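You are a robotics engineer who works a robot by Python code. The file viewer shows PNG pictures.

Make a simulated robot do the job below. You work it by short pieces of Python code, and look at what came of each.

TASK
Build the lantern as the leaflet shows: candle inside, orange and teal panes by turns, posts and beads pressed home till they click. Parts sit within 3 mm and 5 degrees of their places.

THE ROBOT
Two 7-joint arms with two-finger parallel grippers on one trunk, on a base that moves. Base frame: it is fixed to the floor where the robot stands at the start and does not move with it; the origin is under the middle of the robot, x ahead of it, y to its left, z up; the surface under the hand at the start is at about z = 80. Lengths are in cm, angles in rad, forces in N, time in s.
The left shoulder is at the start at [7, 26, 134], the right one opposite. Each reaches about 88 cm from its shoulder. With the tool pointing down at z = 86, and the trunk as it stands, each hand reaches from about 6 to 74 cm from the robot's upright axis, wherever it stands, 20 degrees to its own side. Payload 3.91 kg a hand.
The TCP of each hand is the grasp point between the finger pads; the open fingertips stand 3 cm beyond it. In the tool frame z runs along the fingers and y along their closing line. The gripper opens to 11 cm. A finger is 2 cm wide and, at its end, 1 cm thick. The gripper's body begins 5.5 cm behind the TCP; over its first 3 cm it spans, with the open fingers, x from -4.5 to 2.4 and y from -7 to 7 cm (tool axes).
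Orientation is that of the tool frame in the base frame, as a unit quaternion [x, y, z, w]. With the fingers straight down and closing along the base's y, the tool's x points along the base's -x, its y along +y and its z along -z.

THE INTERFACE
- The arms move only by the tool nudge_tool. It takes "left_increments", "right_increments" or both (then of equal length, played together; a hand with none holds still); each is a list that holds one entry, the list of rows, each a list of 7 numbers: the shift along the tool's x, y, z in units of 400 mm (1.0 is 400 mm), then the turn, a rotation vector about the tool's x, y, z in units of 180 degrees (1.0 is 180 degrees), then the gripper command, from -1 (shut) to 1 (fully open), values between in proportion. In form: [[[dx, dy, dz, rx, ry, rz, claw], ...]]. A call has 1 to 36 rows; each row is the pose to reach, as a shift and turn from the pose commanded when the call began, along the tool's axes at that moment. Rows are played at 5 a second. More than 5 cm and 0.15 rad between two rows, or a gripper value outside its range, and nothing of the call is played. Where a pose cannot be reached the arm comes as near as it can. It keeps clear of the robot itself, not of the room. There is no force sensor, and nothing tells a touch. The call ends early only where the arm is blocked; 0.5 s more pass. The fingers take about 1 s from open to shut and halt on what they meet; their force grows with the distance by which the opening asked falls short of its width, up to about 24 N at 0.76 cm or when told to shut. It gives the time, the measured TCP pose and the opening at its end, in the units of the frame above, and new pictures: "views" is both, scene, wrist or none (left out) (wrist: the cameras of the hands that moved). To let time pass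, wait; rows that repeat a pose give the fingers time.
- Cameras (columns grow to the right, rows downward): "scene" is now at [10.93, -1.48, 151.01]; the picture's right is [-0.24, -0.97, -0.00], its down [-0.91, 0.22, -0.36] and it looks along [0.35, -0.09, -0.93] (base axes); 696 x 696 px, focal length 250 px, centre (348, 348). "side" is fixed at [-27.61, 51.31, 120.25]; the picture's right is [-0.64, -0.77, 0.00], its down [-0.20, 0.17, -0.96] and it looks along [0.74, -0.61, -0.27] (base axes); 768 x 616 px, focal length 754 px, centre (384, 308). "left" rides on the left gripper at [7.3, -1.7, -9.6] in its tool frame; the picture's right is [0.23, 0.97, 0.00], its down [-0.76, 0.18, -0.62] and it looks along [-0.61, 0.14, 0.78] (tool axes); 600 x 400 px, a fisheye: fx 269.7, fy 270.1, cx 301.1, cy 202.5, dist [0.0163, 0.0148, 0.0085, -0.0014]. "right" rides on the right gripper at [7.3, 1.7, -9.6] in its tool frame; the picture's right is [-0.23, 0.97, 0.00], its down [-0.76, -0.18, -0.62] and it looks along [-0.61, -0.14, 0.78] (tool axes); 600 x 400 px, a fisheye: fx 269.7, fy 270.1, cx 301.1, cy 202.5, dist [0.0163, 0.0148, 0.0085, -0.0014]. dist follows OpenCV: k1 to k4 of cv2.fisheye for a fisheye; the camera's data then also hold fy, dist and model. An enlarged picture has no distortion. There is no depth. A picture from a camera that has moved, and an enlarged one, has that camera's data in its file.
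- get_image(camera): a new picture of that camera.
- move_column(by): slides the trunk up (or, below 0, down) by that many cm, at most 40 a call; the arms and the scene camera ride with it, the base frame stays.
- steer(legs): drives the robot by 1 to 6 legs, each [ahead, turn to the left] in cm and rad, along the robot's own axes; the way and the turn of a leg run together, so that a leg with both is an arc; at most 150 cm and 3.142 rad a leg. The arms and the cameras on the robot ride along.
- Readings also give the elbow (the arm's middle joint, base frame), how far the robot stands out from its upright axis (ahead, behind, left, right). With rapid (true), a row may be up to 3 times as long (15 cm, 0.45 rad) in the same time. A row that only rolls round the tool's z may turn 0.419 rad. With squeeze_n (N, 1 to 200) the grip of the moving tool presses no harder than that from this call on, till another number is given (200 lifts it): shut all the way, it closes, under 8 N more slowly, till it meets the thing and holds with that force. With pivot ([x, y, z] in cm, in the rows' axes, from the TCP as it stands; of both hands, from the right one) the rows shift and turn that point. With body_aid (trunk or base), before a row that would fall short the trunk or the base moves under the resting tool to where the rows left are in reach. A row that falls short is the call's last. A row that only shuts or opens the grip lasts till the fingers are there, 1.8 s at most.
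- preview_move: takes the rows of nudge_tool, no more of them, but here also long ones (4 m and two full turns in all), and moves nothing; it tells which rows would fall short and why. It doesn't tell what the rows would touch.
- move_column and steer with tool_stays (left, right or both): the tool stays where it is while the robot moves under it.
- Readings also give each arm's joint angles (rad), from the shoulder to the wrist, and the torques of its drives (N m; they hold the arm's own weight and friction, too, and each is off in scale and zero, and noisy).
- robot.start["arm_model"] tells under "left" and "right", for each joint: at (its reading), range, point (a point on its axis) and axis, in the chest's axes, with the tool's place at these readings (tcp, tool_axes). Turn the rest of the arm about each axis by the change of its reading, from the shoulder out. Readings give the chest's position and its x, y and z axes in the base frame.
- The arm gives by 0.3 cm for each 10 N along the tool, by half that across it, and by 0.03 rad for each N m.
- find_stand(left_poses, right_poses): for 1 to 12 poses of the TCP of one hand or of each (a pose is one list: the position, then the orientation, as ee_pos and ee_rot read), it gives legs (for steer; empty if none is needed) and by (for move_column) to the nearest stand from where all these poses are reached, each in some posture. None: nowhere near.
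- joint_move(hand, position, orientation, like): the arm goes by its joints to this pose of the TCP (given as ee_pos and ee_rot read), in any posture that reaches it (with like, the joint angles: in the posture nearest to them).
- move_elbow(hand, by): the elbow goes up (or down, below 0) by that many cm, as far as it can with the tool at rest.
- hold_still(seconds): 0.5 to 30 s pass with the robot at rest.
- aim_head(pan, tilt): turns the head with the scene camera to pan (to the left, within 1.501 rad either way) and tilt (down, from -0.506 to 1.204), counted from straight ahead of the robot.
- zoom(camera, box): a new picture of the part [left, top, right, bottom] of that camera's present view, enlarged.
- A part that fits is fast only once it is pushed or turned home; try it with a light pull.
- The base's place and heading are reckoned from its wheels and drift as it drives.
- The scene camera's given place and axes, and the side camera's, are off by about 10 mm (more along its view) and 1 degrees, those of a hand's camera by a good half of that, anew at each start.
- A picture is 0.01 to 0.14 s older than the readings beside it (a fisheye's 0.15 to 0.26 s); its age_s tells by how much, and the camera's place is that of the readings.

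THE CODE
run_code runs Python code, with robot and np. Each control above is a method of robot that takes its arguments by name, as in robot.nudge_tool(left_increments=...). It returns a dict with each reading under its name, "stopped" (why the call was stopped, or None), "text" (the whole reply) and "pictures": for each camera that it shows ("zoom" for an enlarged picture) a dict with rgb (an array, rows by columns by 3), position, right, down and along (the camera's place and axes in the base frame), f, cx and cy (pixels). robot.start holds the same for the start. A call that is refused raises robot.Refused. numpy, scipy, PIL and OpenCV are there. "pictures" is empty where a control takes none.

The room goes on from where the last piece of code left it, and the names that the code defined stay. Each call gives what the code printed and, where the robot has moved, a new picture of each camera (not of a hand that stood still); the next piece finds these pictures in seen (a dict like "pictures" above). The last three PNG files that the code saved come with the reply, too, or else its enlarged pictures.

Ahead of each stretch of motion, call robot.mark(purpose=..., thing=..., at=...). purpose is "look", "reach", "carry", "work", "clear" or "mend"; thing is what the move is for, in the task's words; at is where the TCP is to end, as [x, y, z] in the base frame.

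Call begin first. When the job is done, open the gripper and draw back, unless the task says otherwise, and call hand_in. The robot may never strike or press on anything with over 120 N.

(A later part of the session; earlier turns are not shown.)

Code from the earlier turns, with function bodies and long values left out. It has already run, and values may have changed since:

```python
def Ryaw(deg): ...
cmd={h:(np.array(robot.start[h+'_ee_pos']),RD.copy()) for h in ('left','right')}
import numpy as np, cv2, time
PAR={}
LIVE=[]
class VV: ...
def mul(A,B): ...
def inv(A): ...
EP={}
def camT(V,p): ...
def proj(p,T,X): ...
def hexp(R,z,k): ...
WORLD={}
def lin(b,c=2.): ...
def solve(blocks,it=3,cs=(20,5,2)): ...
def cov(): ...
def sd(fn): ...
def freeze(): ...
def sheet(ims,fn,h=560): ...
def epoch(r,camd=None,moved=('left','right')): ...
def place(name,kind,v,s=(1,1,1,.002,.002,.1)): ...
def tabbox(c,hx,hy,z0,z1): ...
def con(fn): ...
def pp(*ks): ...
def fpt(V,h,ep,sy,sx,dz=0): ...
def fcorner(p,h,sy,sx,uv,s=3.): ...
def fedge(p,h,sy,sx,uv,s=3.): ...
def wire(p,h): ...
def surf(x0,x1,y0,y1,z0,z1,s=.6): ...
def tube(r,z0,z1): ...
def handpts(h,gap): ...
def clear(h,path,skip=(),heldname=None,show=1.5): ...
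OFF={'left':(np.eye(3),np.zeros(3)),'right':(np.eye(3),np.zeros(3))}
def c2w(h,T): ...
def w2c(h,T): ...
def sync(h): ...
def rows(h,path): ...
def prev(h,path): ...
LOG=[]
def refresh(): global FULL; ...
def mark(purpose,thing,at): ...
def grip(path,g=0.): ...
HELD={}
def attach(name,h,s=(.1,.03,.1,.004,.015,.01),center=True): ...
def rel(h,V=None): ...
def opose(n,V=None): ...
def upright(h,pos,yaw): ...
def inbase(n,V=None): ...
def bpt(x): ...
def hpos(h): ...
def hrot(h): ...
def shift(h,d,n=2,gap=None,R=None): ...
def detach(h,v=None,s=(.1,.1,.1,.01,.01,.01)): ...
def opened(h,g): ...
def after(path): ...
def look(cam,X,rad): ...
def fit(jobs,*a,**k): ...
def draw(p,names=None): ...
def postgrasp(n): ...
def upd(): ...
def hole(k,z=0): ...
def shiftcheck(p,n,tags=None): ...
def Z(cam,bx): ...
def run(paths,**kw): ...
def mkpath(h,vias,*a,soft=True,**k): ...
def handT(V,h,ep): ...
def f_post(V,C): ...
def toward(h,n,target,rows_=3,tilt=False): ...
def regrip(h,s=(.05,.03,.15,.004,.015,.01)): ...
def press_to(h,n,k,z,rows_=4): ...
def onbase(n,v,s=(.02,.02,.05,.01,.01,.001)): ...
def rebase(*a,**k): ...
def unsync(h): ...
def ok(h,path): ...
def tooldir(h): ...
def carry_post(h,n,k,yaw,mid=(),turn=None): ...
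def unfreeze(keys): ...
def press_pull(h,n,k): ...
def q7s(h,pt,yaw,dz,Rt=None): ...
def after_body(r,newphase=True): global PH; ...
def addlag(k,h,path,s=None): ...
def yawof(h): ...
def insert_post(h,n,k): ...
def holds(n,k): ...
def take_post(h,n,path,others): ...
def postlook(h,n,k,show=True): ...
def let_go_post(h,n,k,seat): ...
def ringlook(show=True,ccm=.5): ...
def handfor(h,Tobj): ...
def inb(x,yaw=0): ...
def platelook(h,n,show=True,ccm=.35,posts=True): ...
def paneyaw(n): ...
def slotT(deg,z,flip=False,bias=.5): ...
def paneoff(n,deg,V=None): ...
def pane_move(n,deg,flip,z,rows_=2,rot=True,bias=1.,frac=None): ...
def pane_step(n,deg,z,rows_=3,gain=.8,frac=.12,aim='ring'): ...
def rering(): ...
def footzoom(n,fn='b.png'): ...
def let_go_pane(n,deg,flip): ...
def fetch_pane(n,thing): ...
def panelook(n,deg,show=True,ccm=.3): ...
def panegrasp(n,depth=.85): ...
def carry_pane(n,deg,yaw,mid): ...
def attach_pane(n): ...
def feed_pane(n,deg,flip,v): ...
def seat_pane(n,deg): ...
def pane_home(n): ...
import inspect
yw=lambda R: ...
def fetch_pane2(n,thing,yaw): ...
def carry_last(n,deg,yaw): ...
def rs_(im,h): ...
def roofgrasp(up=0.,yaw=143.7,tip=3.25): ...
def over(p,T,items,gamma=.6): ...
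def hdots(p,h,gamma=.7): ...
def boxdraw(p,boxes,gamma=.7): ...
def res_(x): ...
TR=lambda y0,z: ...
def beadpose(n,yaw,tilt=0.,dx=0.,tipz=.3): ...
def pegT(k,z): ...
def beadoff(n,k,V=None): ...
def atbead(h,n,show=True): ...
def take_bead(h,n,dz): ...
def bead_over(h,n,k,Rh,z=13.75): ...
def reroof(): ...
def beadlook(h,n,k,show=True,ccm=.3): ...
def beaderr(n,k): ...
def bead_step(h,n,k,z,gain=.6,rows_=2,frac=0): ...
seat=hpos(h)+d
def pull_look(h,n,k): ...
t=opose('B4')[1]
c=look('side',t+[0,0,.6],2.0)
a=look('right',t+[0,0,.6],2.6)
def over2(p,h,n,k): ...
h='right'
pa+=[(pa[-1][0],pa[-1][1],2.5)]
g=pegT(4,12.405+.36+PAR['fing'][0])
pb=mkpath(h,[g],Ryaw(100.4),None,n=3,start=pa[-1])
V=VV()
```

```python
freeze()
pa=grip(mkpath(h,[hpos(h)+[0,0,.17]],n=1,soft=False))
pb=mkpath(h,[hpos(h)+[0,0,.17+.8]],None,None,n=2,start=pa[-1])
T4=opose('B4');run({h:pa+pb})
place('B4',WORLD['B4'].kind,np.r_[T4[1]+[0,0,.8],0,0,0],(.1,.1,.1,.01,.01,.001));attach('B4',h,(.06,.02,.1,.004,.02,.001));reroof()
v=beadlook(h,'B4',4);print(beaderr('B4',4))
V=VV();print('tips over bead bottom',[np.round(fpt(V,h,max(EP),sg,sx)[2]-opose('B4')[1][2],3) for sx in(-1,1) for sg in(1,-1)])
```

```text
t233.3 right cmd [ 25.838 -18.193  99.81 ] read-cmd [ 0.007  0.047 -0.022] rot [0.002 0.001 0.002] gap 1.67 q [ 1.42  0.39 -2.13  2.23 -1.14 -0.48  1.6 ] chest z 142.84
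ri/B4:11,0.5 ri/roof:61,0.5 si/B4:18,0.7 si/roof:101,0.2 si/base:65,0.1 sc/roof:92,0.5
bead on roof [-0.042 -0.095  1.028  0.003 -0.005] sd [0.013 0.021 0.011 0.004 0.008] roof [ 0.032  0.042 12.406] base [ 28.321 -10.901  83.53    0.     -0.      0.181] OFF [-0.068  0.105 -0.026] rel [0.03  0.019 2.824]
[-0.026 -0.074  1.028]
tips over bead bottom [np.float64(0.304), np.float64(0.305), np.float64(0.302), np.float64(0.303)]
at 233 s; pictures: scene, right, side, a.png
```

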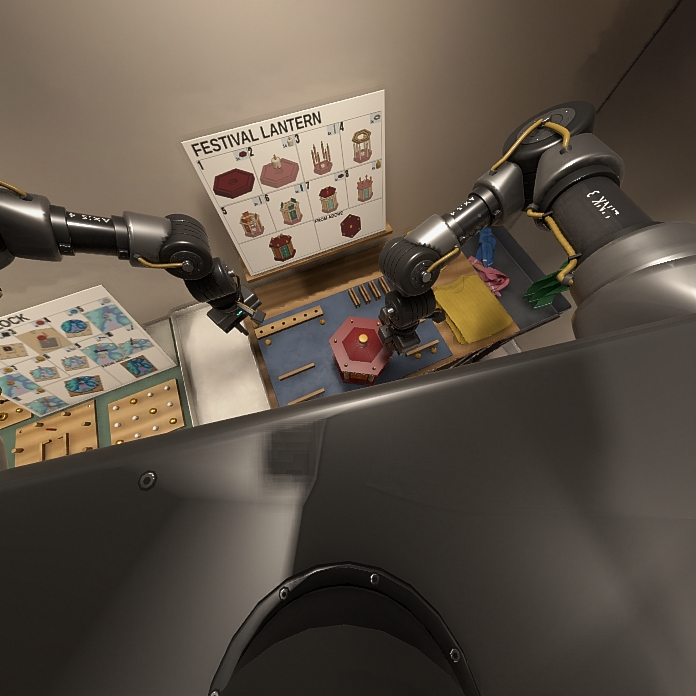

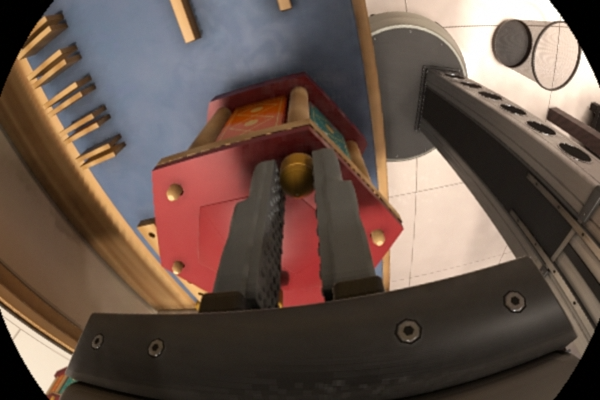

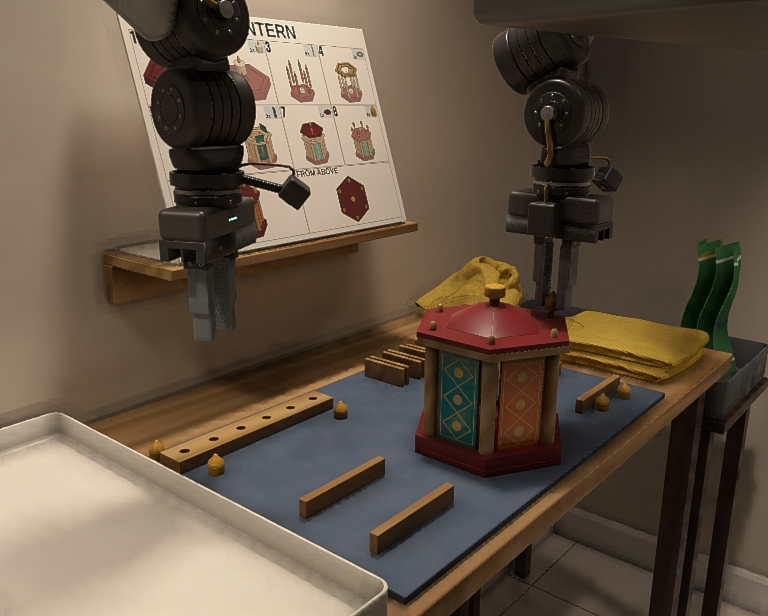

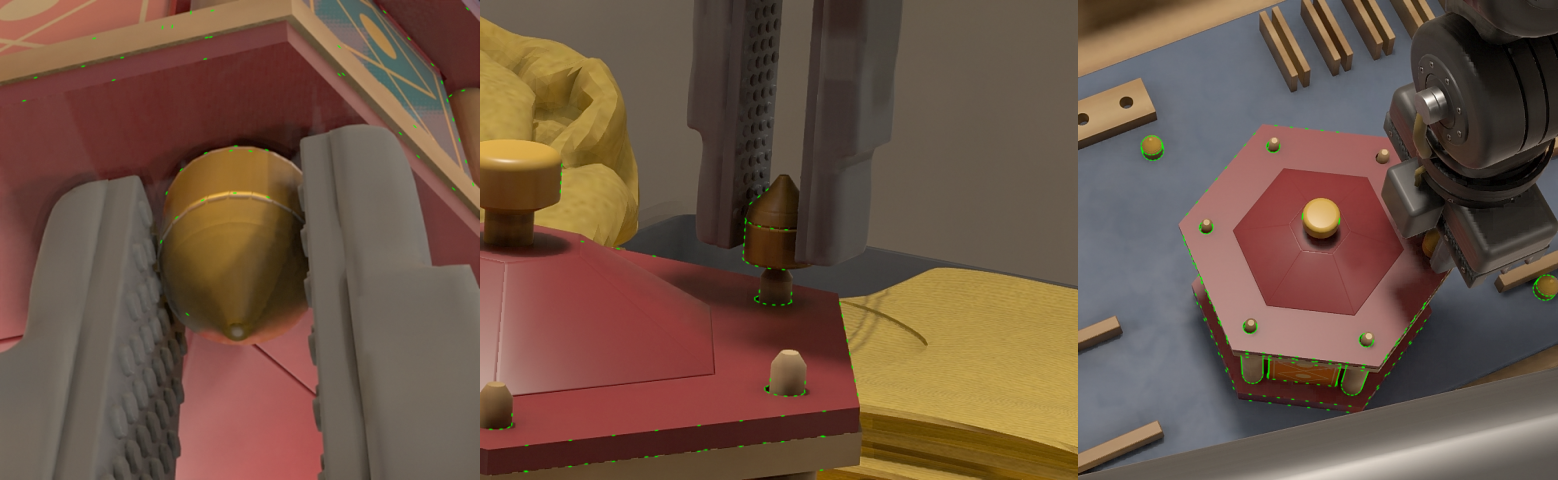

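```python
freeze();e=beaderr('B4',4);d=opose('base')[0]@np.r_[-.55*e[:2],-e[2]]
p0=hpos(h);seat=p0+d;mark('work','bead',seat)
pa=mkpath(h,[p0+[d[0],d[1],-.15],seat-[0,0,.75]],n=4,blend=.1,soft=False);pa+=[pa[-1]]
run({h:pa});regrip(h,(.05,.03,.15,.006,.03,.001));reroof();off0=OFF[h]
v=beadlook(h,'B4',4);V=VV();print('tips over bead bottom',[np.round(fpt(V,h,max(EP),sg,sx)[2]-opose('B4')[1][2],3) for sx in(-1,1) for sg in(1,-1)]);LIVE[:]=[];OFF[h]=off0
```

```text
t234.4 right cmd [ 25.845 -18.15   98.032] read-cmd [-0.015  0.192  0.45 ] rot [ 0.002 -0.004  0.003] gap 1.65 q [ 1.38  0.39 -2.13  2.19 -1.13 -0.5   1.56] chest z 142.71
ri/B4:11,0.6 ri/roof:56,0.8 si/B4:18,0.3 si/roof:92,0.2 si/base:65,0.2 sc/roof:91,0.5
bead on roof [ 0.009 -0.078  0.006  0.002 -0.023] sd [0.013 0.02  0.011 0.005 0.007] roof [ 0.026  0.043 12.407] base [ 28.32  -10.901  83.53    0.     -0.001   0.181] OFF [-0.03   0.129  0.552] rel [0.073 0.034 2.643]
tips over bead bottom [np.float64(0.123), np.float64(0.128), np.float64(0.118), np.float64(0.123)]
at 234 s; pictures: scene, right, side, a.png
```

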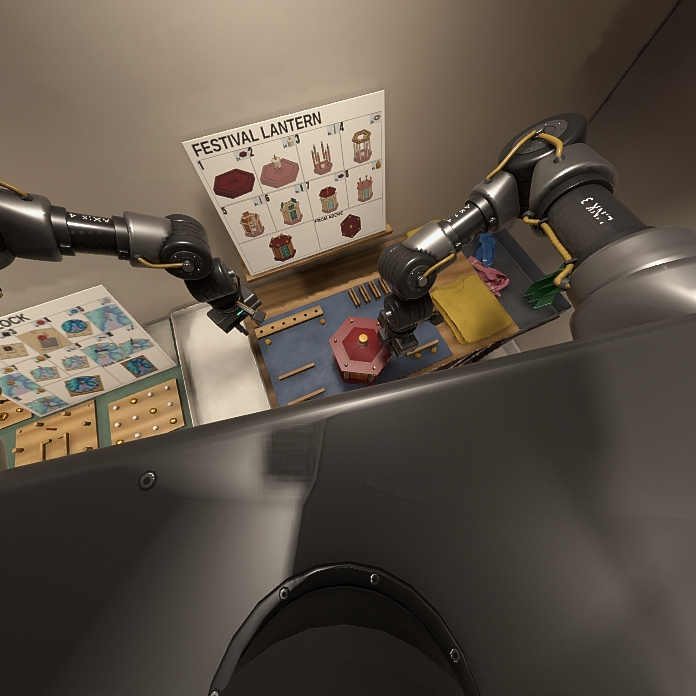

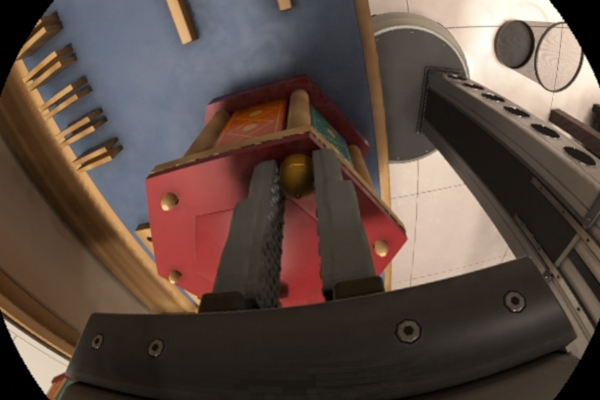

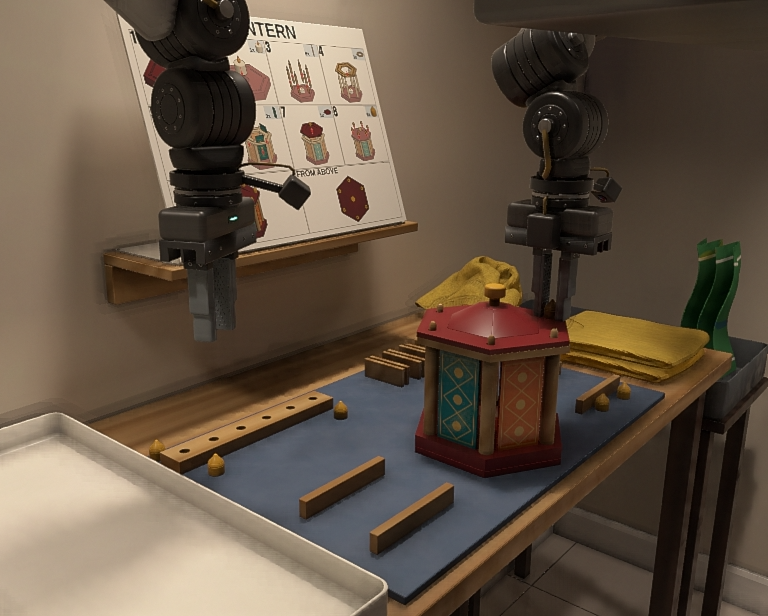

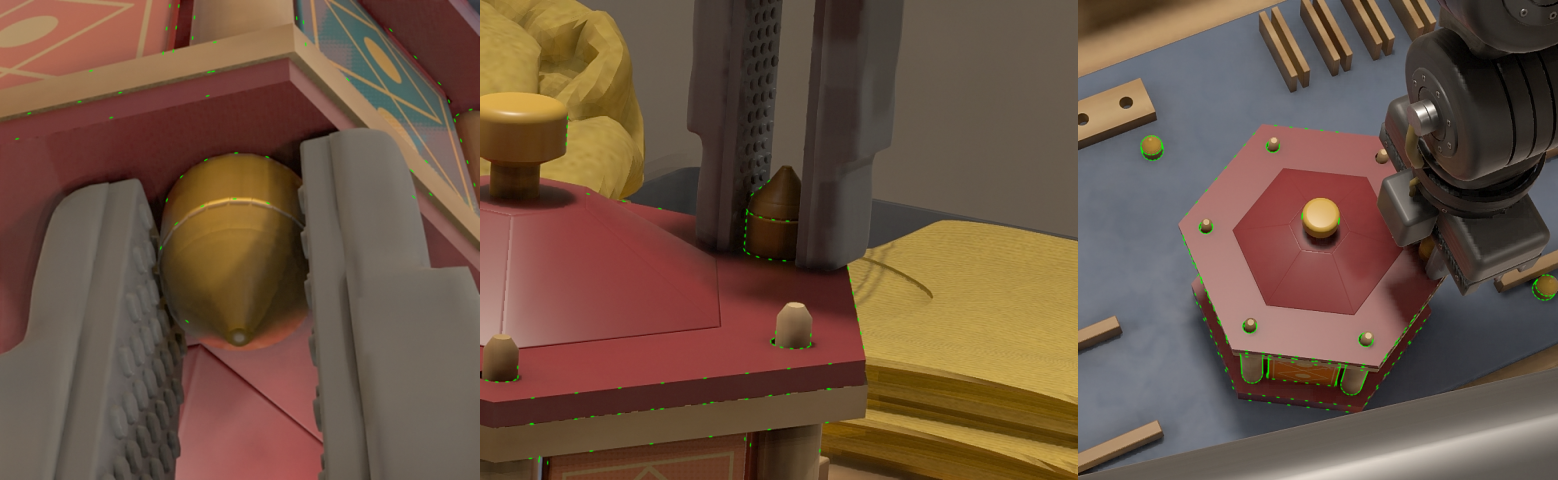

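```python
seat=seat-[0,0,.18]
run({h:mkpath(h,[seat+[0,0,.38]],n=3)})
v=pull_look(h,'B4',4)
```

```text
t235.5 right cmd [ 25.845 -18.15   98.982] read-cmd [-0.156  0.079 -0.083] rot [0.001 0.    0.002] gap 1.64 q [ 1.4   0.39 -2.13  2.21 -1.14 -0.49  1.58] chest z 142.68
ri/B4:11,0.3 ri/roof:53,0.4 si/B4:12,0.5 si/roof:96,0.2 si/base:65,0.2 sc/roof:90,0.6
bead on roof [-0.026 -0.074  0.433  0.003 -0.021] sd [0.014 0.02  0.011 0.005 0.008] roof [ 0.024  0.067 12.415] base [ 28.317 -10.903  83.53    0.001   0.      0.181] OFF [-0.071  0.123 -0.116] rel [0.059 0.012 2.491]
ri/B4:11,0.4 ri/roof:53,0.5 si/B4:12,0.5 si/roof:96,0.2 si/base:64,0.2 sc/roof:90,0.5
bead on roof [-0.024 -0.074  0.436  0.003 -0.02 ] sd [0.014 0.02  0.011 0.005 0.008] roof [ 0.026  0.064 12.412] base [ 28.314 -10.904  83.532   0.001   0.      0.181] OFF [-0.072  0.129 -0.114] rel [0.062 0.012 2.491]
LIFT of that corner -0.007 bead out 0.436
at 235 s; pictures: scene, right, side, a.png
```

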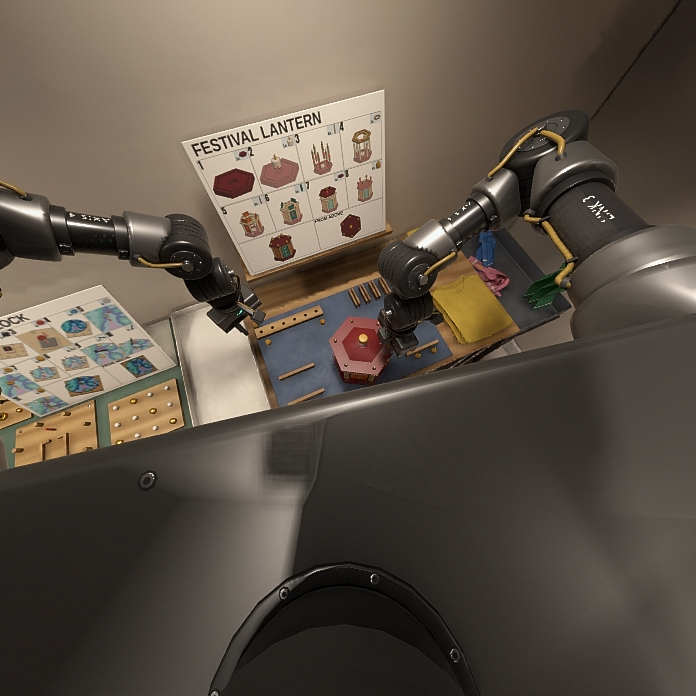

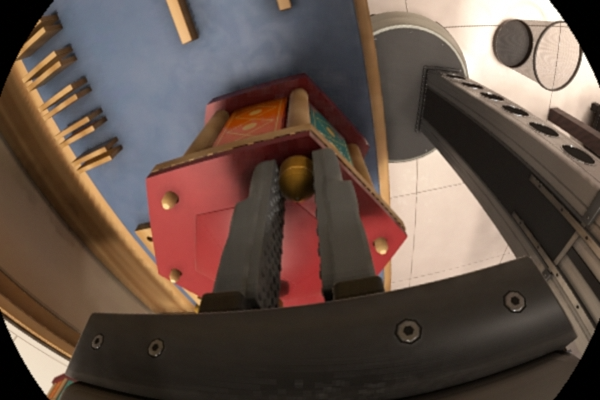

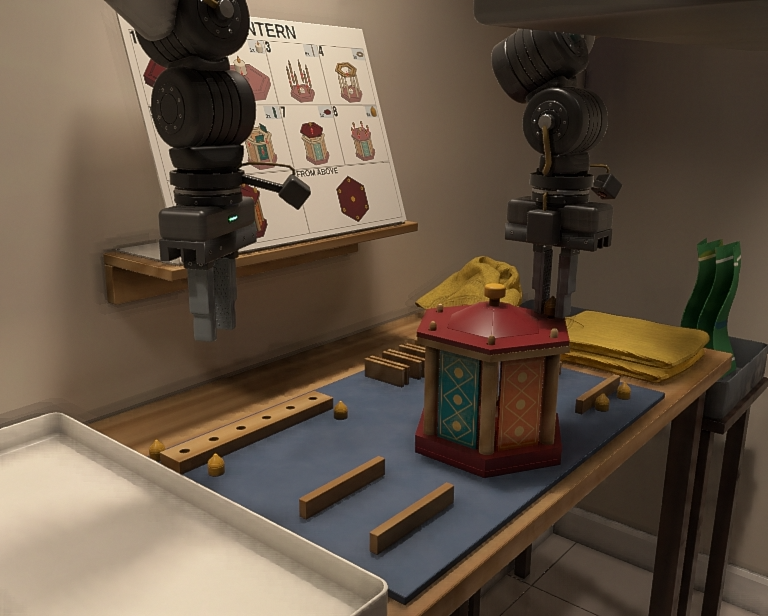

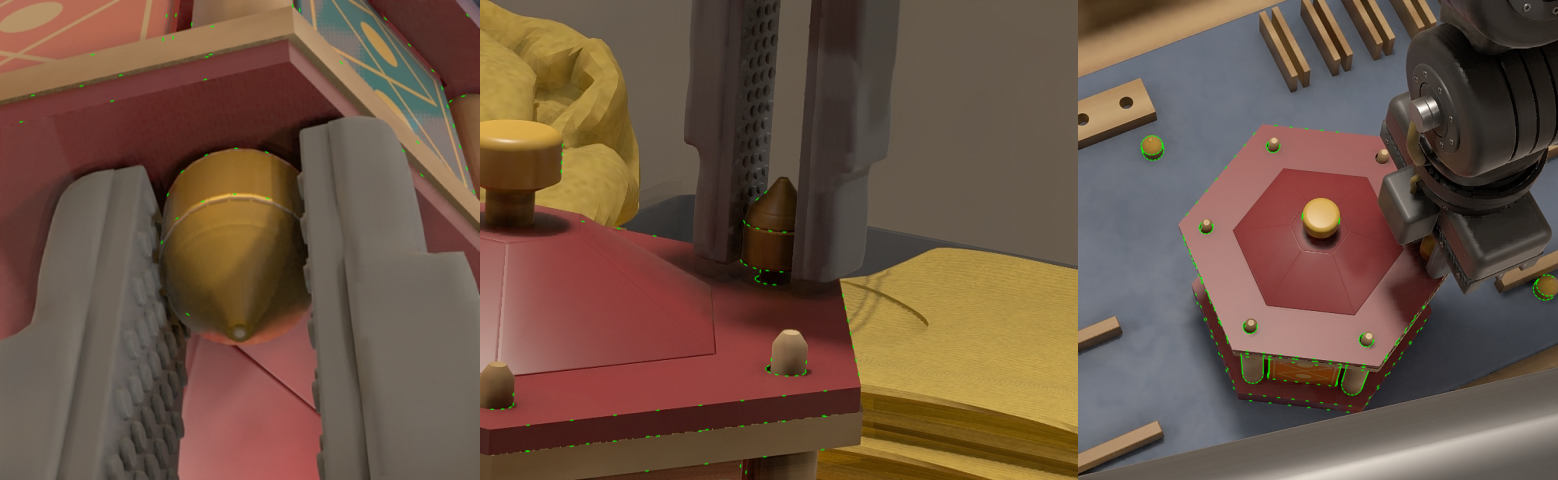

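```python
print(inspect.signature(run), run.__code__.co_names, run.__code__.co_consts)
print(type(LOG[-1]), len(LOG), (LOG[-1].keys() if isinstance(LOG[-1],dict) else [type(x) for x in LOG[-1]]))
```

```text
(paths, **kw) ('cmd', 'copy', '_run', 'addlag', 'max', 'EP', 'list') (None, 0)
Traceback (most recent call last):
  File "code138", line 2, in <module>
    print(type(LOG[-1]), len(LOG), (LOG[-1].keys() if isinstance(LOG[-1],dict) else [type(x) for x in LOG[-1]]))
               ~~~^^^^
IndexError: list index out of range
at 235 s; pictures: none, as the robot has not moved
```

```python
h='right';p0=hpos(h);mark('mend','bead',p0+[0,0,.27])
pa=mkpath(h,[p0+[0,0,.62]],n=2,soft=False)
pa+=mkpath(h,[p0+[0,0,-.35]],n=3,start=pa[-1],soft=False);pa+=[(pa[-1][0],pa[-1][1],2.4)]
pa+=mkpath(h,[p0+[0,0,.27]],n=2,start=pa[-1],soft=False)
print([(round(x[0][2],2),x[2]) for x in pa])
run({h:pa});HELD.pop(h);rebase((.1,.1,.01,.001,.001,.01));reroof()
onbase('B4',np.r_[hexp(7.6,12.55,4)+[.04,-.02,0],0,0,0],(.08,.08,.15,.02,.02,.001))
v=beadlook(h,'B4',4)
def tips(h,n): V=VV();return round(float(np.mean([fpt(V,h,max(EP),sg,sx)[2] for sx in(-1,1) for sg in(1,-1)])-opose(n)[1][2]),3)
print('tips',tips(h,'B4'), mul(inv(handT(VV(),h,max(EP))),opose('B4'))[1])
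```

```text
[(np.float64(99.29), np.float64(0.0)), (np.float64(99.6), np.float64(0.0)), (np.float64(99.32), np.float64(0.0)), (np.float64(98.91), np.float64(0.0)), (np.float64(98.63), np.float64(0.0)), (np.float64(98.63), 2.4), (np.float64(98.94), np.float64(2.4)), (np.float64(99.25), np.float64(2.4))]
t237.5 right cmd [ 25.845 -18.15   99.252] read-cmd [ 0.026  0.213 -0.062] rot [0.003 0.002 0.002] gap 2.32 q [ 1.4   0.39 -2.12  2.22 -1.15 -0.48  1.58] chest z 142.86
ri/B4:32,1.0 ri/roof:48,0.6 si/B4:21,0.6 si/roof:95,0.2 si/base:64,0.2 sc/roof:90,0.5
bead on roof [-0.015 -0.077  0.16   0.015  0.   ] sd [0.012 0.014 0.009 0.007 0.009] roof [ 0.029  0.06  12.408] base [ 28.317 -10.903  83.533   0.001  -0.      0.181] OFF [-0.069  0.17  -0.068] rel 
tips 0.568 [0.116 0.009 3.089]
at 238 s; pictures: scene, right, side, a.png
```

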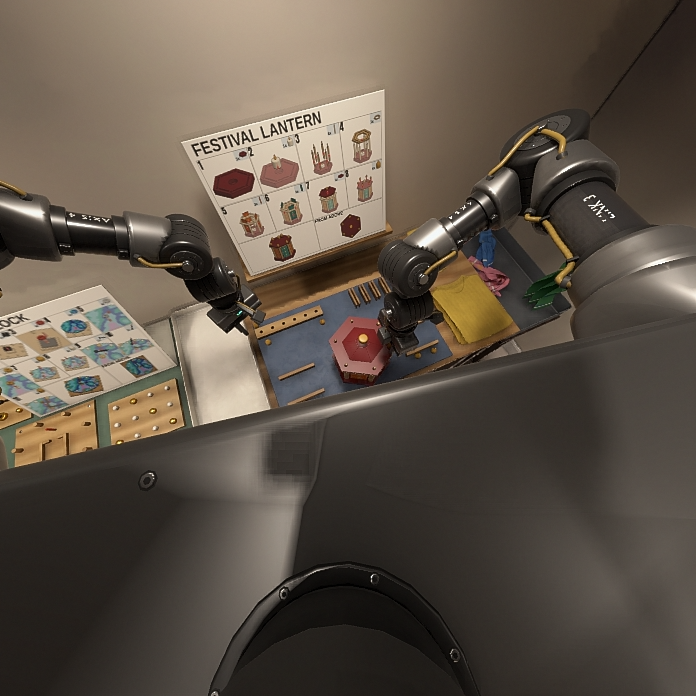

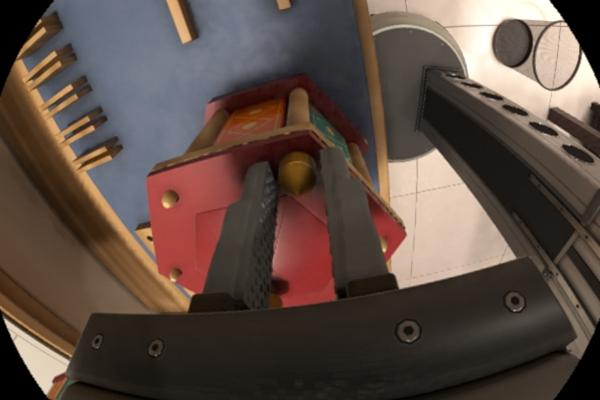

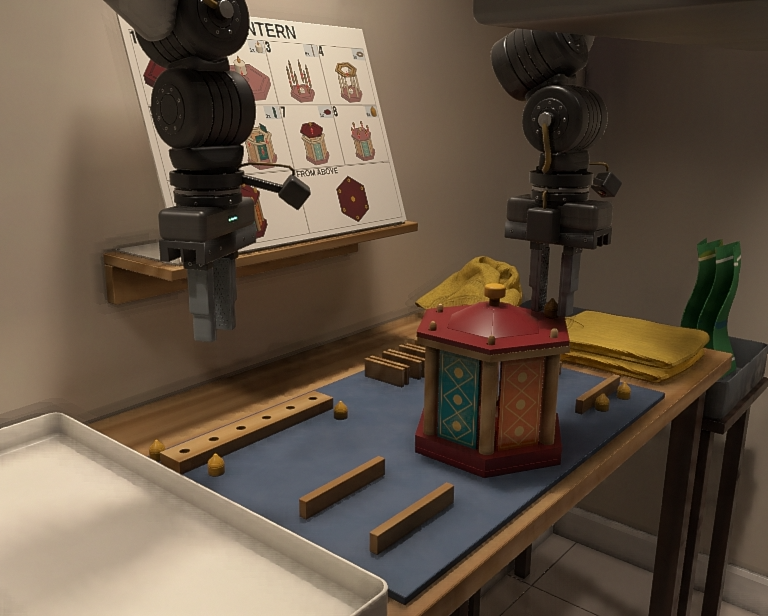

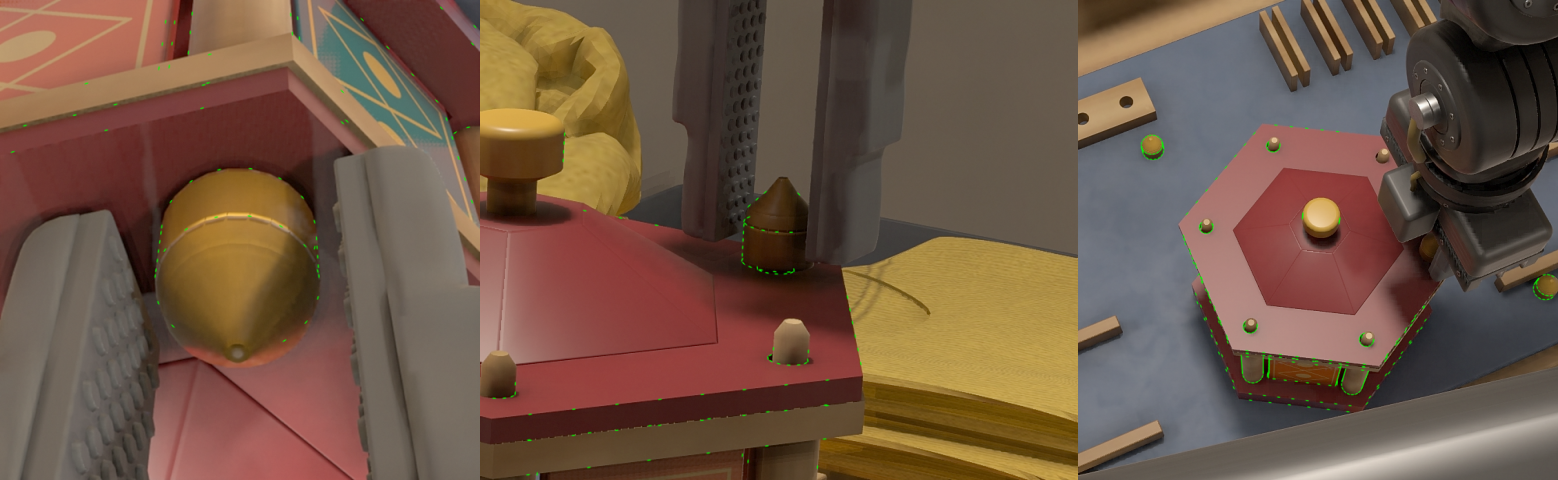

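```python
freeze();p0=hpos(h);mark('work','bead',p0-[0,0,.4])
pa=opened(h,0.)
pa+=mkpath(h,[p0+[0,0,-.16-.85]],n=2,start=pa[-1],soft=False);pa+=[pa[-1]]
pa+=mkpath(h,[p0+[0,0,-.16-.30]],n=2,start=pa[-1],soft=False)
run({h:pa});reroof()
onbase('B4',np.r_[hexp(7.6,12.45,4)+[.04,-.02,0],0,0,0],(.08,.08,.15,.02,.02,.001));off0=OFF[h]
v=beadlook(h,'B4',4);print('tips',tips(h,'B4'));LIVE[:]=[]
```

```text
t239.2 right cmd [ 25.845 -18.15   98.792] read-cmd [ 0.049  0.212 -0.147] rot [0.002 0.002 0.003] gap 1.64 q [ 1.38  0.39 -2.12  2.2  -1.14 -0.49  1.56] chest z 142.84
ri/B4:12,0.7 ri/roof:55,0.9 si/B4:15,0.3 si/roof:91,0.2 si/base:65,0.2 sc/roof:90,0.5
bead on roof [-0.006 -0.047  0.03  -0.008 -0.017] sd [0.013 0.013 0.009 0.009 0.008] roof [ 0.033  0.053 12.408] base [ 28.319 -10.905  83.532   0.001  -0.      0.181] OFF [-0.046  0.192 -0.139] rel 
tips 0.164
at 239 s; pictures: scene, right, side, a.png
```

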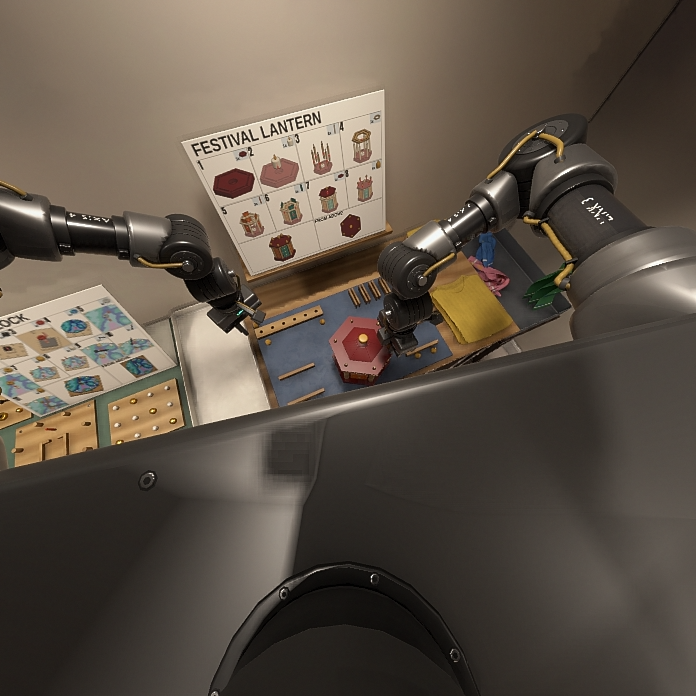

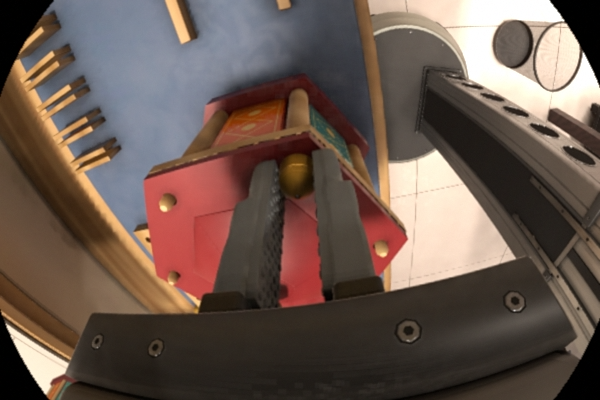

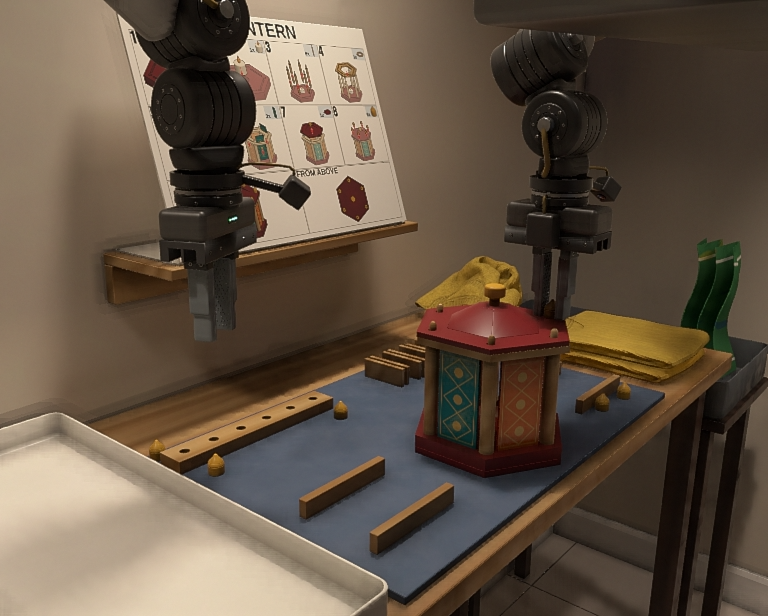

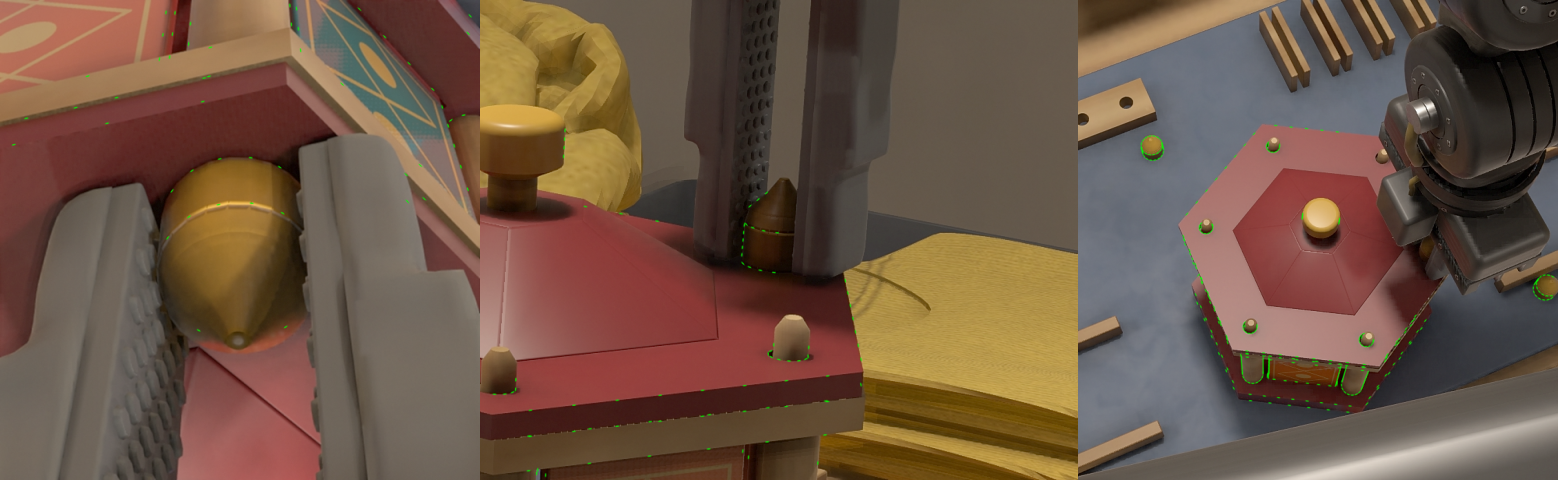

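```python
p0=hpos(h)
pa=[(cmd[h][0].copy(),cmd[h][1].copy(),0.)];pa+=mkpath(h,[p0+[0,0,.45]],n=3,start=pa[-1],soft=False)
run({h:pa},squeeze_n=3);rebase((.15,.15,.2,.02,.02,.015));onbase('roof',PAR[WORLD['roof'].key].copy(),(.04,.04,.03,.002,.002,.004))
onbase('B4',np.r_[hexp(7.6,12.5,4)+[.04,-.02,0],0,0,0],(.08,.08,.3,.02,.02,.001))
beadlook(h,'B4',4,False,ccm=.45);LIVE[:]=[];v=beadlook(h,'B4',4);print('tips',tips(h,'B4'),'corner lift',hole(4)[2]-83.533);LIVE[:]=[]
```

```text
t240.4 right cmd [ 25.845 -18.15   99.242] read-cmd [ 0.013  0.072 -0.154] rot [ 0.    -0.003  0.003] gap 1.77 q [ 1.4   0.39 -2.12  2.22 -1.15 -0.5   1.58] chest z 142.86
ri/B4:20,0.6 ri/roof:51,0.6 si/B4:17,0.7 si/roof:95,0.2 si/base:64,0.2 sc/roof:91,0.7
bead on roof [-0.003 -0.08   0.079 -0.011 -0.016] sd [0.011 0.013 0.01  0.008 0.008] roof [ 0.03   0.063 12.415] base [ 28.325 -10.914  83.522   0.001   0.      0.182] OFF [-0.038  0.047 -0.142] rel 
ri/B4:20,0.5 ri/roof:50,0.7 si/B4:18,1.1 si/roof:94,0.2 si/base:65,0.2 sc/roof:91,0.5
bead on roof [-0.003 -0.074  0.071 -0.006 -0.018] sd [0.012 0.013 0.01  0.008 0.008] roof [ 0.027  0.059 12.417] base [ 28.329 -10.917  83.521   0.001   0.      0.181] OFF [-0.038  0.048 -0.139] rel 
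tips 0.575 corner lift -0.018340273338864677
at 240 s; pictures: scene, right, side, a.png
```

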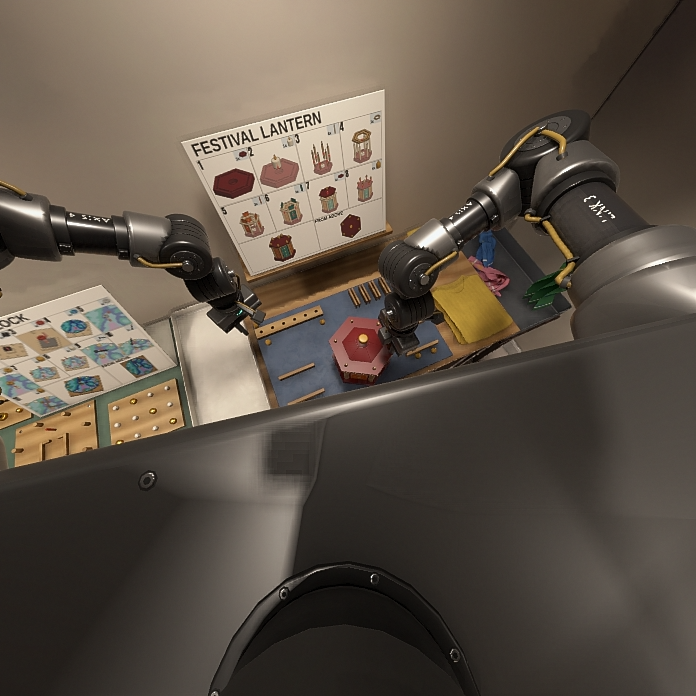

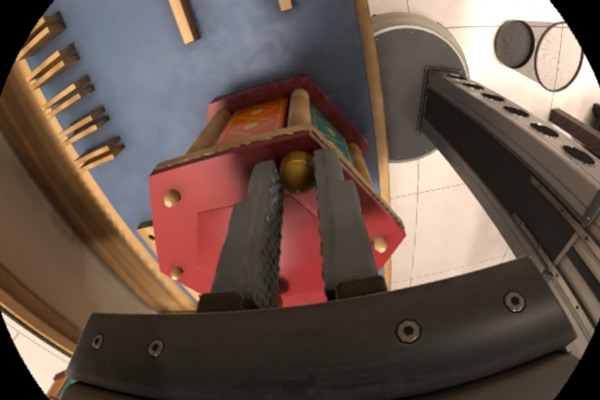

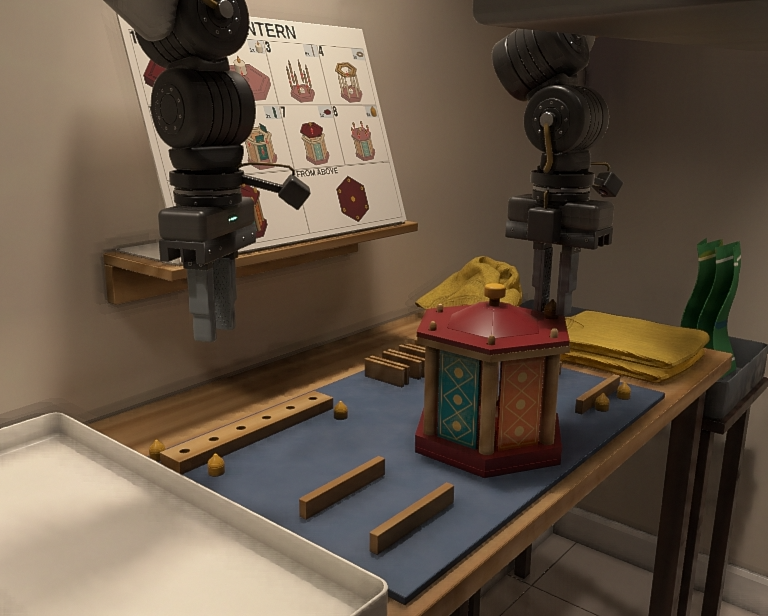

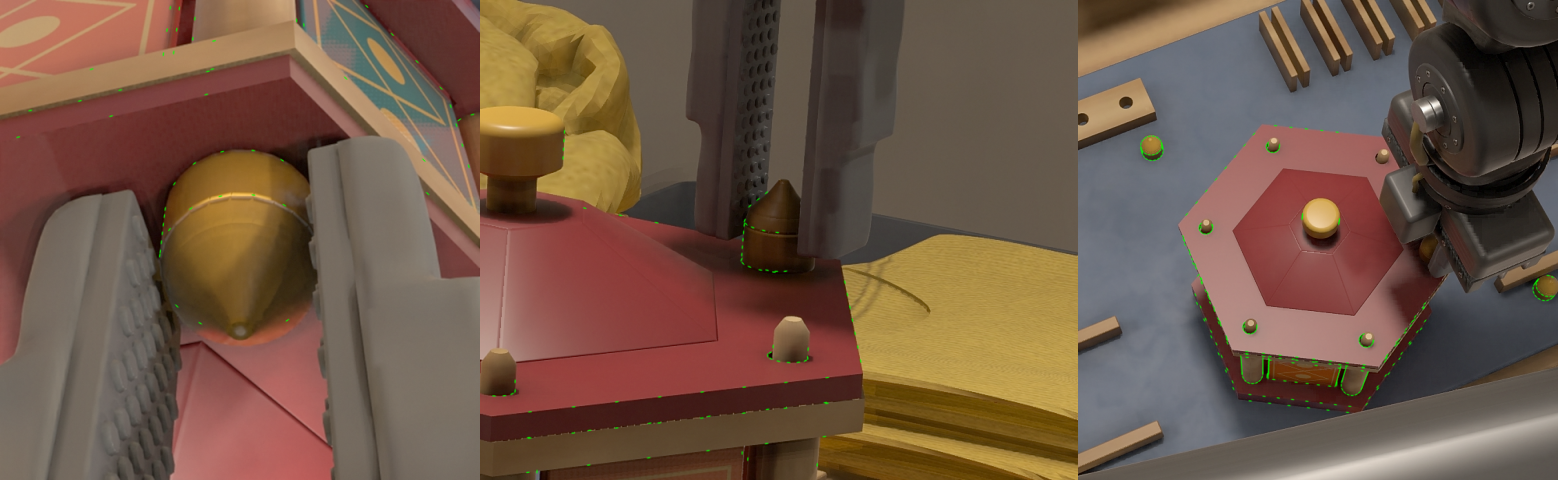

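```python
mark('clear','bead',hpos(h)+[0,0,3])
run({h:opened(h,2.8)},squeeze_n=200);rebase((.1,.1,.01,.001,.001,.01));reroof()
onbase('B4',np.r_[hexp(7.6,12.48,4)+[.04,-.02,0],0,0,0],(.08,.08,.15,.02,.02,.001))
v=beadlook(h,'B4',4,False)
c=look('side',opose('B4')[1]+[0,0,.6],2.);sheet([c['rgb'],draw(c)],'a.png',500)
```

```text
t240.9 right cmd [ 25.845 -18.15   99.242] read-cmd [ 0.023  0.067 -0.149] rot [ 0.    -0.003  0.003] gap 2.84 q [ 1.4   0.39 -2.12  2.22 -1.15 -0.5   1.58] chest z 142.86
ri/B4:33,0.9 ri/roof:44,0.8 si/B4:23,0.5 si/roof:90,0.2 si/base:65,0.2 sc/roof:92,0.5
bead on roof [-0.047 -0.059  0.023  0.017 -0.011] sd [0.013 0.014 0.009 0.007 0.009] roof [ 0.032  0.055 12.407] base [ 28.32  -10.91   83.534   0.001  -0.      0.182] OFF [-0.068  0.033 -0.091] rel
at 241 s; pictures: scene, right, side, a.png
```

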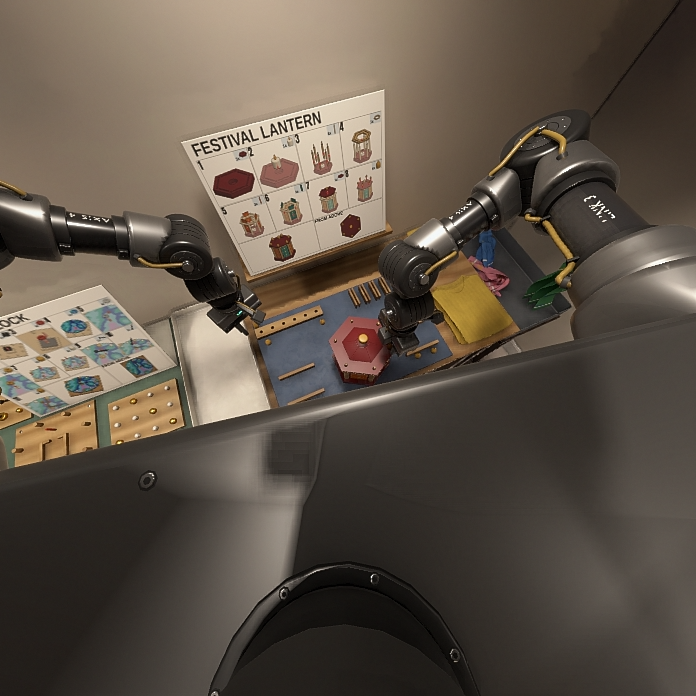

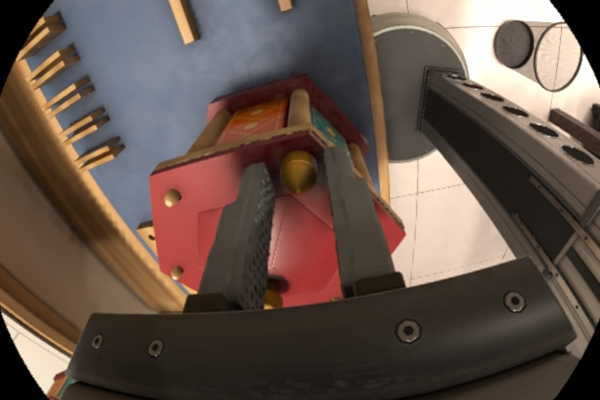

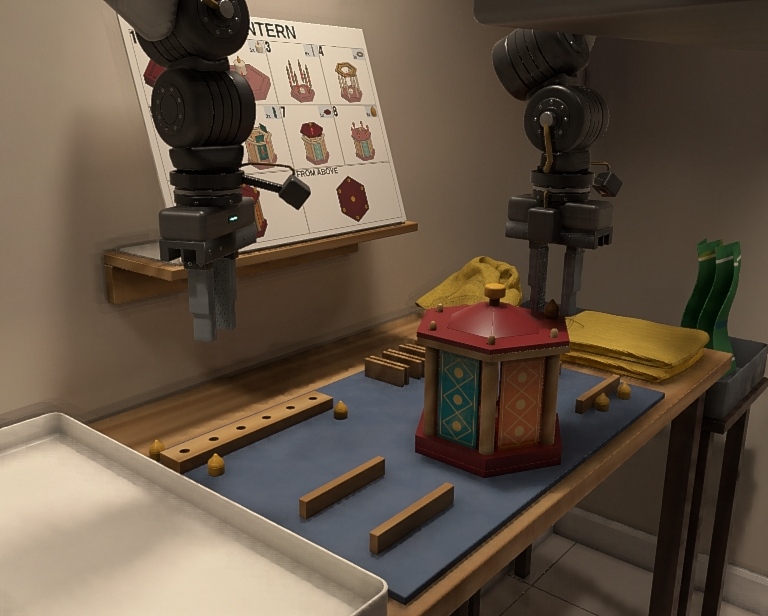

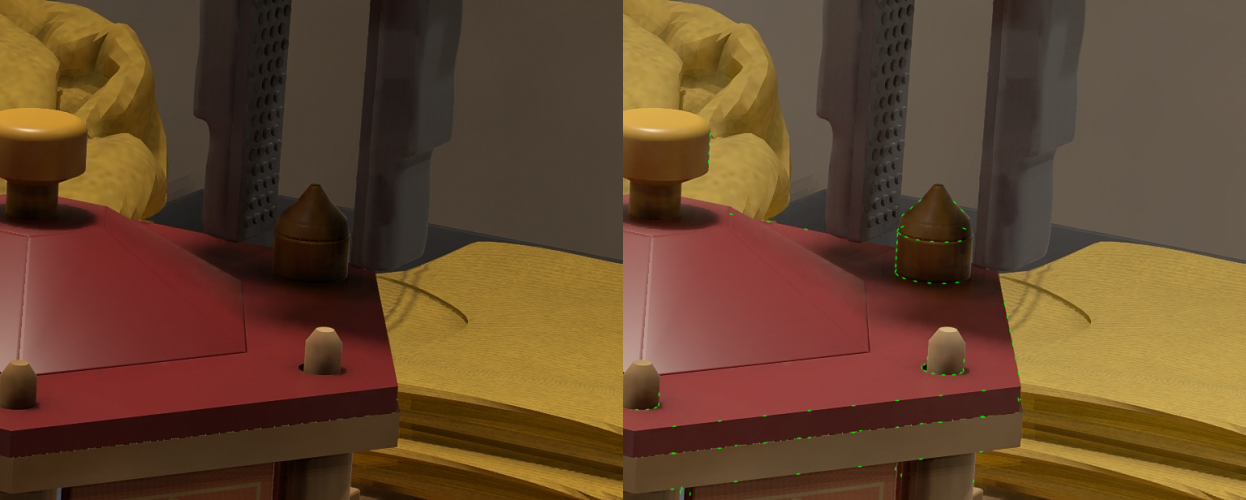

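```python
freeze();unsync(h)
def fetch_bead(h,n,yaw,vias,dx=0.,gap=2.8,rs=(.12,.7),turn=0,tipz=.5,minc=.25,dry=False,up=2.8):
    R1,g=beadpose(n,yaw,0,dx,tipz);p0=hpos(h)
    path=mkpath(h,([p0+[0,0,up]] if up else [])+[v_(g,p0) if callable(v_) else np.array(v_,float) for v_ in vias]+[g+[0,0,4.],g],R1,gap,blend=2.5,v=3.,w=.145,rs=rs,gs=(.15,.6),**({'turn':turn} if turn else {}))
    c=clear(h,path[1:]);print(len(path),g,c)
    if dry: return path
    assert min(c.values())>minc;ok(h,path);mark('reach','bead',g);run({h:path},squeeze_n=200);return atbead(h,n)
tz=fetch_bead('right','B5',190.7,[lambda g,p0:np.array([g[0],g[1]-1,p0[2]+1.5])],dx=-.2)
```

```text
23 [ 25.268 -29.765  84.361] {'bar1': 0.45, 'mat': 0.5, 'B5': 0.52, 'B4': 0.77, 'P5': 1.25}
t245.7 right cmd [ 25.309 -29.769  84.348] read-cmd [ 0.028  0.153 -0.027] rot [-0.003  0.003 -0.001] gap 2.84 q [ 1.05  0.7  -2.14  1.81 -0.73 -0.57 -0.79] chest z 142.72
ri/B5:23,0.9 si/B5:12,0.7
bead mid in hand [0.253 0.155 2.202] tip z 0.431 OFF [-0.116  0.149 -0.063] gap 2.84
at 246 s; pictures: scene, right, side, a.png
```

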